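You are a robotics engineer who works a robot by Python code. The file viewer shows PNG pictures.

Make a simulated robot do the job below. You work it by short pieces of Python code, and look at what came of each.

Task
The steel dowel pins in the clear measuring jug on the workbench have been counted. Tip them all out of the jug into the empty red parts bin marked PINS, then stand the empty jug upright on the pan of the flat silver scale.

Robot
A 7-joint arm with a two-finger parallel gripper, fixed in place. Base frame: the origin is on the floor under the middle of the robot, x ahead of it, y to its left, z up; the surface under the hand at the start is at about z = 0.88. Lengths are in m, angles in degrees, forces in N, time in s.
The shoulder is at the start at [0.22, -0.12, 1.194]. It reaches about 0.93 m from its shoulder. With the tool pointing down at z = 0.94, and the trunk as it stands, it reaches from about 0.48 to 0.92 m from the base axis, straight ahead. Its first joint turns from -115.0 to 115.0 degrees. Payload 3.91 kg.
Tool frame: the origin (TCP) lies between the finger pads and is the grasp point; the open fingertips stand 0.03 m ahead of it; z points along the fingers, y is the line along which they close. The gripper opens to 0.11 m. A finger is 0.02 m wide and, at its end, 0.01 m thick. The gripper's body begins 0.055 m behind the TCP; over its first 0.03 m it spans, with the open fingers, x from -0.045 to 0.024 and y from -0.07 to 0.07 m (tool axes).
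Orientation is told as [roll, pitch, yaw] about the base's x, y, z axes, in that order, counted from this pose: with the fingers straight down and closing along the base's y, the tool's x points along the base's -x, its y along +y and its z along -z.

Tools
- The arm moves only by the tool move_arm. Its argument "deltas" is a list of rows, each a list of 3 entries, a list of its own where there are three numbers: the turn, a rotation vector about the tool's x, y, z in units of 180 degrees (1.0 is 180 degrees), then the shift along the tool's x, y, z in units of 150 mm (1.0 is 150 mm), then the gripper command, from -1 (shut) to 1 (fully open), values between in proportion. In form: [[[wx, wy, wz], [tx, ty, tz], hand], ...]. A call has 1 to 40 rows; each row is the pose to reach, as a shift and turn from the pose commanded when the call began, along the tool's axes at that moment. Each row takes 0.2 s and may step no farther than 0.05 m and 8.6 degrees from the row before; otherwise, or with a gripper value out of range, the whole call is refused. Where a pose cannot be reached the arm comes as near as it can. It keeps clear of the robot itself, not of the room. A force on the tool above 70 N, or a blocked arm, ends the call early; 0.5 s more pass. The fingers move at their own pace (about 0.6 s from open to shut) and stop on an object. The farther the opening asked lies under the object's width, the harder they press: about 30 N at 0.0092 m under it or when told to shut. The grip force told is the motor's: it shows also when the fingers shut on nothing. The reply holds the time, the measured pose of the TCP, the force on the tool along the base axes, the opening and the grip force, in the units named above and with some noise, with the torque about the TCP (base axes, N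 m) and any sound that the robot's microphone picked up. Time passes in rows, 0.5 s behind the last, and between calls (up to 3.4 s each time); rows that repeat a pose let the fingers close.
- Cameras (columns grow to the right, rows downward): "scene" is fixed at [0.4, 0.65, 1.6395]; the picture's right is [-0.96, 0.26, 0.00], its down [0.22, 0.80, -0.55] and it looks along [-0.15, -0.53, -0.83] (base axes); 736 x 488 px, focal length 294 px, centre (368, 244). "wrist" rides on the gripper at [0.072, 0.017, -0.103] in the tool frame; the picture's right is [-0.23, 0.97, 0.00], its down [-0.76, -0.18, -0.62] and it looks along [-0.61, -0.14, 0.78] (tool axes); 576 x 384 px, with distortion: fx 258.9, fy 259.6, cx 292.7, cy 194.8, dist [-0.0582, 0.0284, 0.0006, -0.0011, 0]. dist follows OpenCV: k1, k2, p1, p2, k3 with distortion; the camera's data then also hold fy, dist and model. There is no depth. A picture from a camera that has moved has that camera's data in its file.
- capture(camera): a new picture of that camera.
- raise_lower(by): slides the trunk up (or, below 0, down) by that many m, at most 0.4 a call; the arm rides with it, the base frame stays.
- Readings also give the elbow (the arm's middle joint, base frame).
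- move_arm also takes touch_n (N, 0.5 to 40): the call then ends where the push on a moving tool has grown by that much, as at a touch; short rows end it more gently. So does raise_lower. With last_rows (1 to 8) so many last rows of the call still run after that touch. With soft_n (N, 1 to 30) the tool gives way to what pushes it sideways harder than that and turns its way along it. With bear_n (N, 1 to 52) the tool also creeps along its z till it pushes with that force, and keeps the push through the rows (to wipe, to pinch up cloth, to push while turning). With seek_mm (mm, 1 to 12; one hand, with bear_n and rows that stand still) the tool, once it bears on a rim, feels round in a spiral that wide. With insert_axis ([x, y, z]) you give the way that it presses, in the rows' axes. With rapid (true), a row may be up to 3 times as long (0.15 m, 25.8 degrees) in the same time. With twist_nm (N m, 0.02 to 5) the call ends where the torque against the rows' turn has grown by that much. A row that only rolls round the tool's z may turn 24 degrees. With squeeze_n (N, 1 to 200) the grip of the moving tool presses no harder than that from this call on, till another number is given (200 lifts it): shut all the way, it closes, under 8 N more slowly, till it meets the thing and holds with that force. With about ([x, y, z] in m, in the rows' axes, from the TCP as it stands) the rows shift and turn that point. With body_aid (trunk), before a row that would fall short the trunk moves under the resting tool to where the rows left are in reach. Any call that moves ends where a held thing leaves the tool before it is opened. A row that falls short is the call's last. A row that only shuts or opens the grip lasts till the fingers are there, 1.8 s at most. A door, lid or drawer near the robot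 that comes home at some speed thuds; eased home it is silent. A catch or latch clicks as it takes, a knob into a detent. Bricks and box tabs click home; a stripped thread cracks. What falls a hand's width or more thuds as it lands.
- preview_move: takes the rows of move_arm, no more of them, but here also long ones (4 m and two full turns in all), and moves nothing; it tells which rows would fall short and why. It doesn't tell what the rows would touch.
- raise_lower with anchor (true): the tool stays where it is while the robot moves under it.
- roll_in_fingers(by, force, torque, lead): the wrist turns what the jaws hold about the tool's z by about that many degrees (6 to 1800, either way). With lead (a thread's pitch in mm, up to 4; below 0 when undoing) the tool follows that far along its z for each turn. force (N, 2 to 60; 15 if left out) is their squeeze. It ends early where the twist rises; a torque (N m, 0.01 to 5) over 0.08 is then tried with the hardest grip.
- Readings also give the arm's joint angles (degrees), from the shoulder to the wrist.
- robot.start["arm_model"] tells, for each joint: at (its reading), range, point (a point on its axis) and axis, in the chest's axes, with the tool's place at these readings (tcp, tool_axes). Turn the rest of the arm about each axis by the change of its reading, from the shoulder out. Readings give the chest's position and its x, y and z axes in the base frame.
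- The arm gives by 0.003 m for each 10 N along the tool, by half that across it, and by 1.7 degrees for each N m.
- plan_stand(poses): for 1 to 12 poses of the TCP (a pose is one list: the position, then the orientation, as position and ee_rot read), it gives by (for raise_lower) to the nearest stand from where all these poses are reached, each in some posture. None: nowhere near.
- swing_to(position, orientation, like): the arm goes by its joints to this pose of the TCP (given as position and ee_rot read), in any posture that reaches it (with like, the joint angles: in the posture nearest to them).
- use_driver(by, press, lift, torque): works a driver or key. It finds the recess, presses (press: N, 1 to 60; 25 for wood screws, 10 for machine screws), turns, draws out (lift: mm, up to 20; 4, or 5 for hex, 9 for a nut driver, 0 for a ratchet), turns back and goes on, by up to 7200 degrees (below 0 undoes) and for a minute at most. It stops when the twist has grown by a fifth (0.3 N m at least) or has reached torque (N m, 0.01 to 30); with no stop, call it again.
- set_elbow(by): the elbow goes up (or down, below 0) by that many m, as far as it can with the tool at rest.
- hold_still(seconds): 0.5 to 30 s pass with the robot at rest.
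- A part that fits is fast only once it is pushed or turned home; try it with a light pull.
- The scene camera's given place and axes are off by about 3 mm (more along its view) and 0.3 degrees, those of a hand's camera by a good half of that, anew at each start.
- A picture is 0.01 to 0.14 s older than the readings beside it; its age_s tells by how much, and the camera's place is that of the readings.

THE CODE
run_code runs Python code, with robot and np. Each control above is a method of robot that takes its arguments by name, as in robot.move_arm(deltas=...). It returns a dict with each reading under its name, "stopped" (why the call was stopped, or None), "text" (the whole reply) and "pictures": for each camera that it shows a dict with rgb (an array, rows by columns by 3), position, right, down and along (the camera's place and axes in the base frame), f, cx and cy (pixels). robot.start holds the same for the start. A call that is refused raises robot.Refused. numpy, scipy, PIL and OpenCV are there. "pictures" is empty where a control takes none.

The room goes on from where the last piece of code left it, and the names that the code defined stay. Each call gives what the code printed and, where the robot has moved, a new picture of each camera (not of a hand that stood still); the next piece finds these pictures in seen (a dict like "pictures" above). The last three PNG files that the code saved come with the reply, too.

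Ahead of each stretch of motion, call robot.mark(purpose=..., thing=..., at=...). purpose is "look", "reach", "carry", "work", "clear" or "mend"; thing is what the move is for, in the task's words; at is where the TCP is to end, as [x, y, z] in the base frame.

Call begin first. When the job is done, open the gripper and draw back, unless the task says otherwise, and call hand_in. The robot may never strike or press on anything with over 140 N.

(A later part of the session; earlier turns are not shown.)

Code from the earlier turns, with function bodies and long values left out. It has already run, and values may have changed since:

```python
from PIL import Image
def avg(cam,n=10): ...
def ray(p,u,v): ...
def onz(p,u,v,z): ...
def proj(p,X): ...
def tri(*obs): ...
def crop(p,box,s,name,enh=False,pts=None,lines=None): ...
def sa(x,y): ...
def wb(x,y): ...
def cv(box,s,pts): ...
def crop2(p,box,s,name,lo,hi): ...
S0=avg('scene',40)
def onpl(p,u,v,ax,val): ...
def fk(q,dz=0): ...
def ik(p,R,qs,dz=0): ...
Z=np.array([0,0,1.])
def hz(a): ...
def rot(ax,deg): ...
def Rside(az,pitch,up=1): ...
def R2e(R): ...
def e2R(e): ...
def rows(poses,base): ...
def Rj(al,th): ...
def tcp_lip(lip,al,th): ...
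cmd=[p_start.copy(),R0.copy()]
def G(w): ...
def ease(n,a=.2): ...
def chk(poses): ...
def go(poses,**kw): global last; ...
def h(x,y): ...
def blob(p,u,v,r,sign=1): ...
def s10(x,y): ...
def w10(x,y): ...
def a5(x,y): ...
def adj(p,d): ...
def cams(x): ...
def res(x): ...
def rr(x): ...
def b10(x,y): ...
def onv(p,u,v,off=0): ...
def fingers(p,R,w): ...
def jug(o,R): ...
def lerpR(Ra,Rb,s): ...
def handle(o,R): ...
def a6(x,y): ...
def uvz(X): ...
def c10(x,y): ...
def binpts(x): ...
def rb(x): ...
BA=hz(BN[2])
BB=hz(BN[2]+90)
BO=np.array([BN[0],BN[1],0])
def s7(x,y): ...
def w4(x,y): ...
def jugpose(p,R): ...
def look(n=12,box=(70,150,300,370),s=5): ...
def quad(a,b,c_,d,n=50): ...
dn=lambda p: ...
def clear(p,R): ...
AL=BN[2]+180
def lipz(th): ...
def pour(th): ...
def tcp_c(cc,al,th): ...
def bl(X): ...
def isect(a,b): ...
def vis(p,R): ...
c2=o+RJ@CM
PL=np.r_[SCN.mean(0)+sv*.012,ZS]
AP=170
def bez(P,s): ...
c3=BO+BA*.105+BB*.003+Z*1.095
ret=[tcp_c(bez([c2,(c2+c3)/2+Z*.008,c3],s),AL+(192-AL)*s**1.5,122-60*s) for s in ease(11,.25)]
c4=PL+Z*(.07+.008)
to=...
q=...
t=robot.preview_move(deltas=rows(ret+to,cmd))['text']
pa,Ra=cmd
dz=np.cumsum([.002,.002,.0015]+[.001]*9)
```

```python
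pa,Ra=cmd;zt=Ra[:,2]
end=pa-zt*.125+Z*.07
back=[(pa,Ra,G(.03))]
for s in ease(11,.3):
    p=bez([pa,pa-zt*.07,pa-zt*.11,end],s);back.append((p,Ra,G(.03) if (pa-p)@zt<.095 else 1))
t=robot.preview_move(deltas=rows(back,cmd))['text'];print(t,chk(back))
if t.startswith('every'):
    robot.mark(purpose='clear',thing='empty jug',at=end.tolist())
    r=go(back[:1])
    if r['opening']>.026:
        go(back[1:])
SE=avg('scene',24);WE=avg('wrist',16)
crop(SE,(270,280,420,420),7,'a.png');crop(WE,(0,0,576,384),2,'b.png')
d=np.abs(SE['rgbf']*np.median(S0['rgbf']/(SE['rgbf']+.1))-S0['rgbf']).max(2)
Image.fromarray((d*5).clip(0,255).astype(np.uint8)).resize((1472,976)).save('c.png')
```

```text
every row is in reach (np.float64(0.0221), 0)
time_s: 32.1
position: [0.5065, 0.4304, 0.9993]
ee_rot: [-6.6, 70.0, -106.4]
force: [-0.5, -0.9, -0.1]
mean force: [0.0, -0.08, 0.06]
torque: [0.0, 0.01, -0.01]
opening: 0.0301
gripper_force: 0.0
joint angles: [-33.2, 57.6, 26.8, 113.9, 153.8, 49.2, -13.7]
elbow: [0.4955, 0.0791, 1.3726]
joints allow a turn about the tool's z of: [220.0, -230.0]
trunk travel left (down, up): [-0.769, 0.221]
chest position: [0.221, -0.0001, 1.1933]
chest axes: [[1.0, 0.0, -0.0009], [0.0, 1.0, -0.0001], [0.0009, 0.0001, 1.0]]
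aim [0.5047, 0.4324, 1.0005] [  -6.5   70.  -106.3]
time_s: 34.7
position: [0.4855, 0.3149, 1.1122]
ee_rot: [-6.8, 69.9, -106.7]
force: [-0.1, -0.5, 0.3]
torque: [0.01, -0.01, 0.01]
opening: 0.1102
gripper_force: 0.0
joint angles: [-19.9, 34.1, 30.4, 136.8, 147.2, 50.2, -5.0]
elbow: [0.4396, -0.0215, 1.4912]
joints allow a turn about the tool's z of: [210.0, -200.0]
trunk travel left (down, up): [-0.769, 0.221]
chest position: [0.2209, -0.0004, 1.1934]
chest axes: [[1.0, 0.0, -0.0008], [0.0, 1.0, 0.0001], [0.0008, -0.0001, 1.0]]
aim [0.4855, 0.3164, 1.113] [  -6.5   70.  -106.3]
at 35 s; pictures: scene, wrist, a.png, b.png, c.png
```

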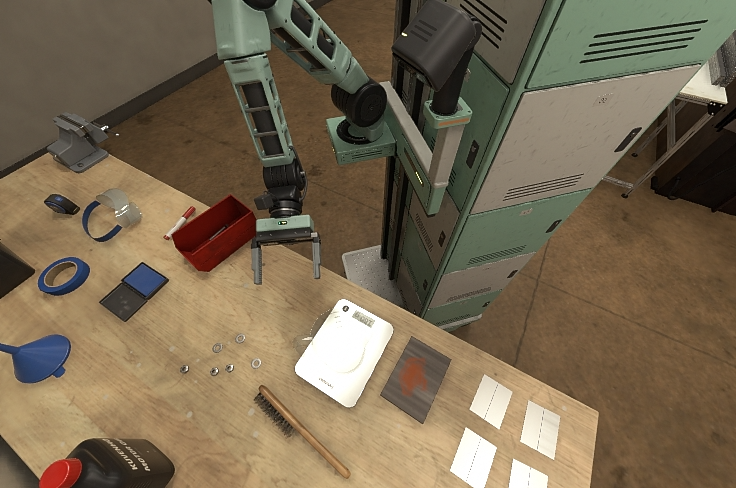

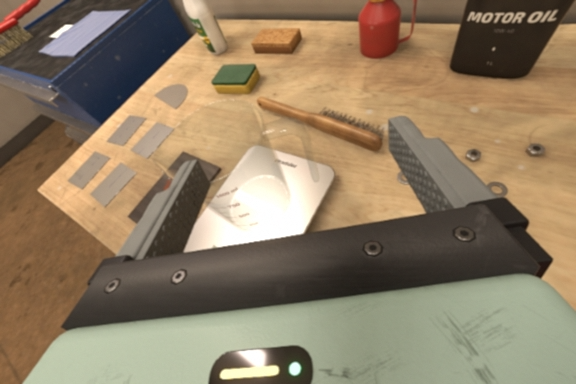

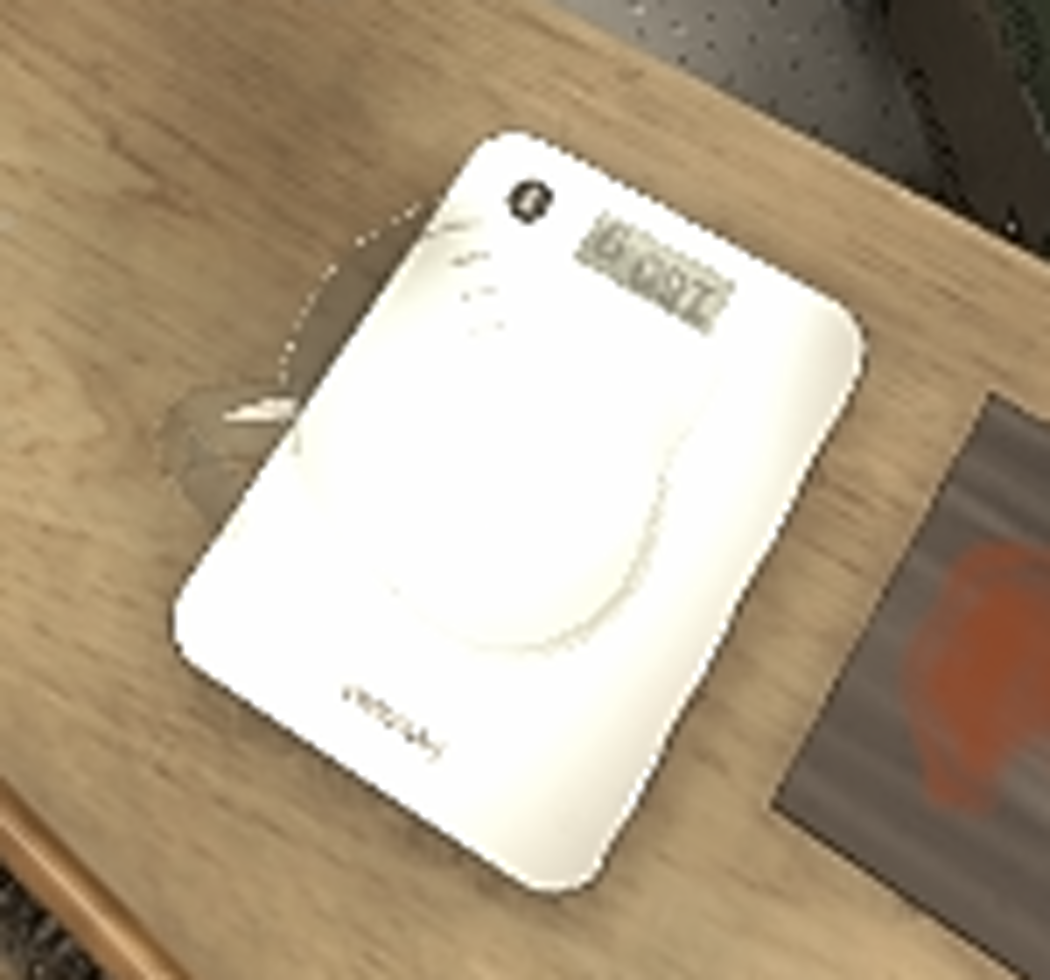

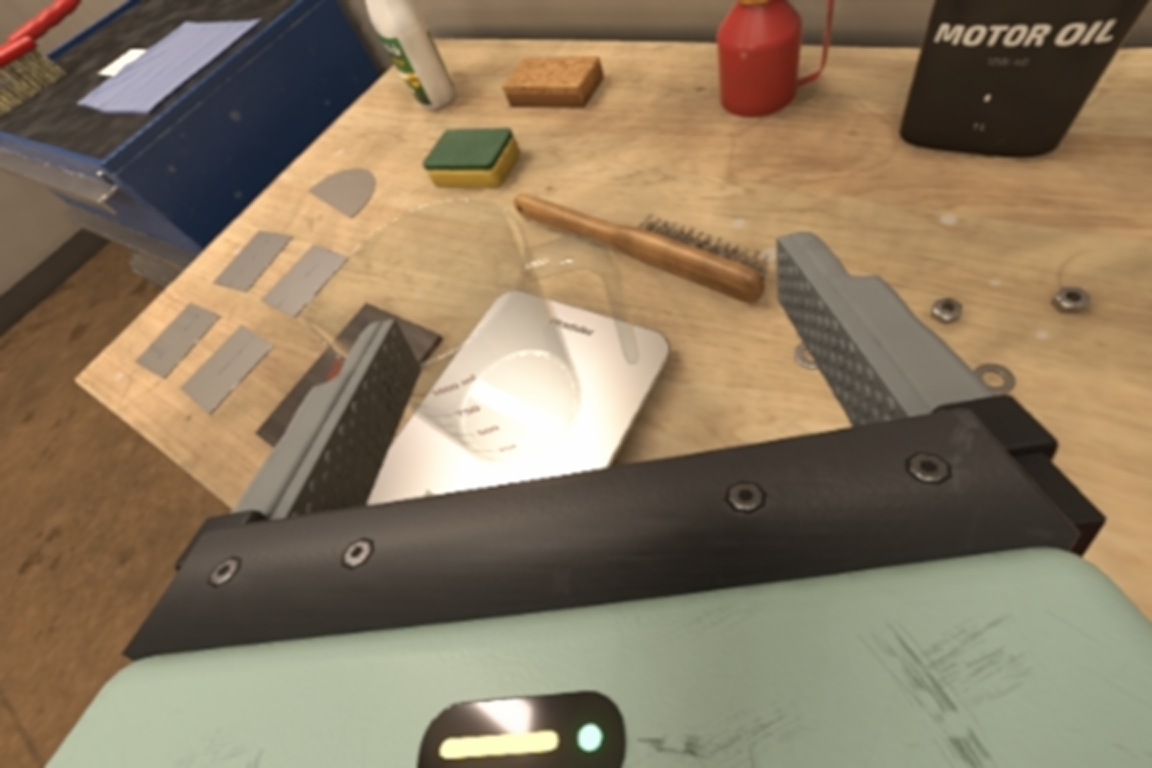

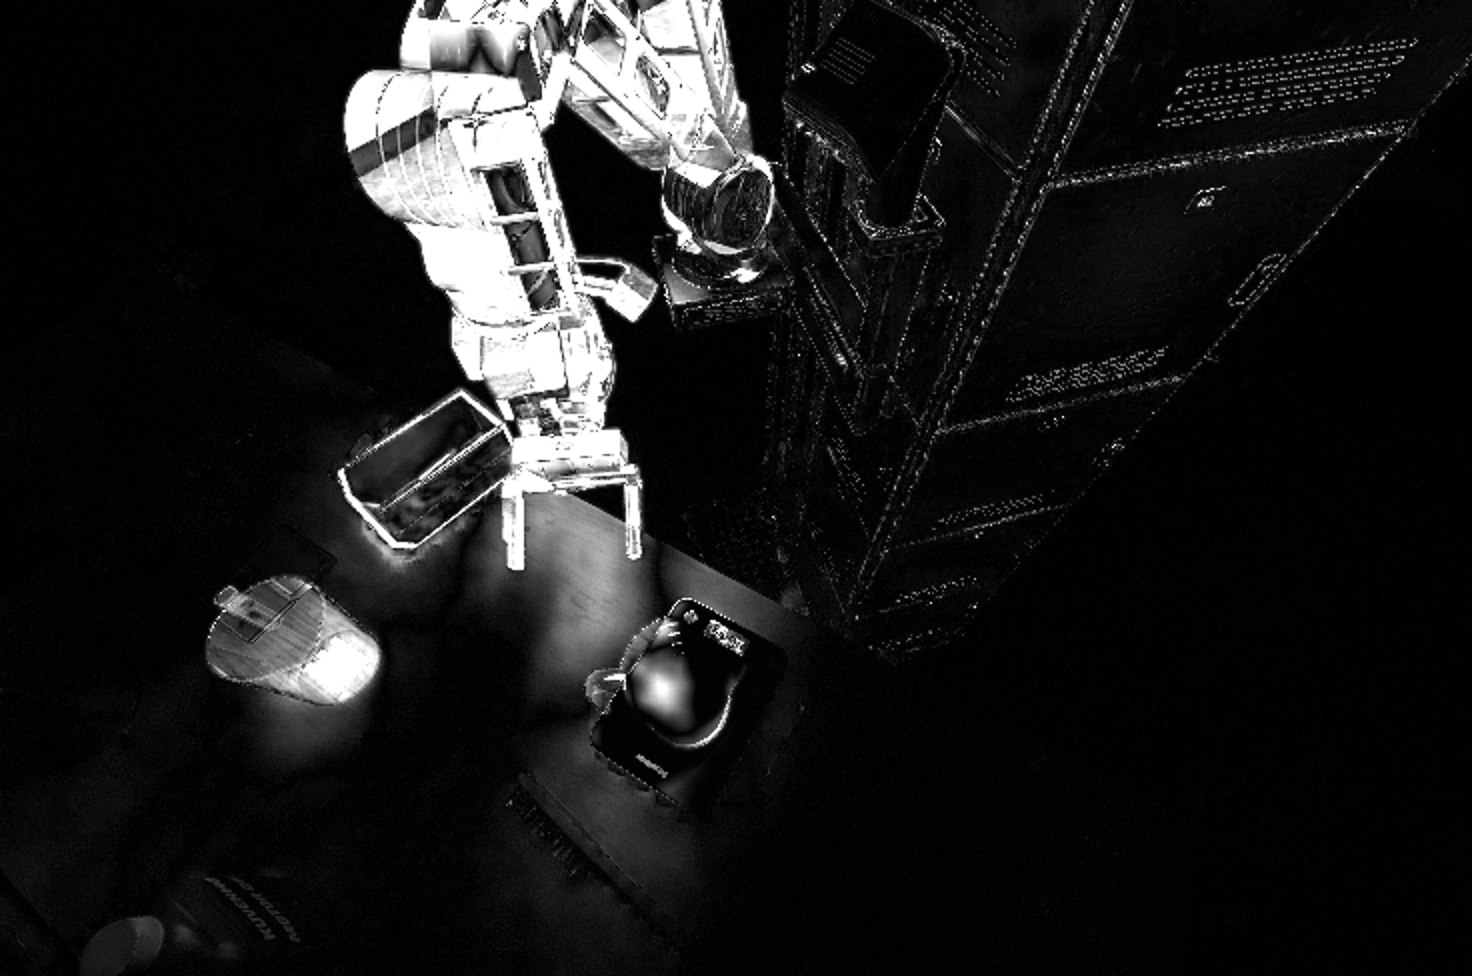

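Request:
hand_in()

```text
Handed in.
```

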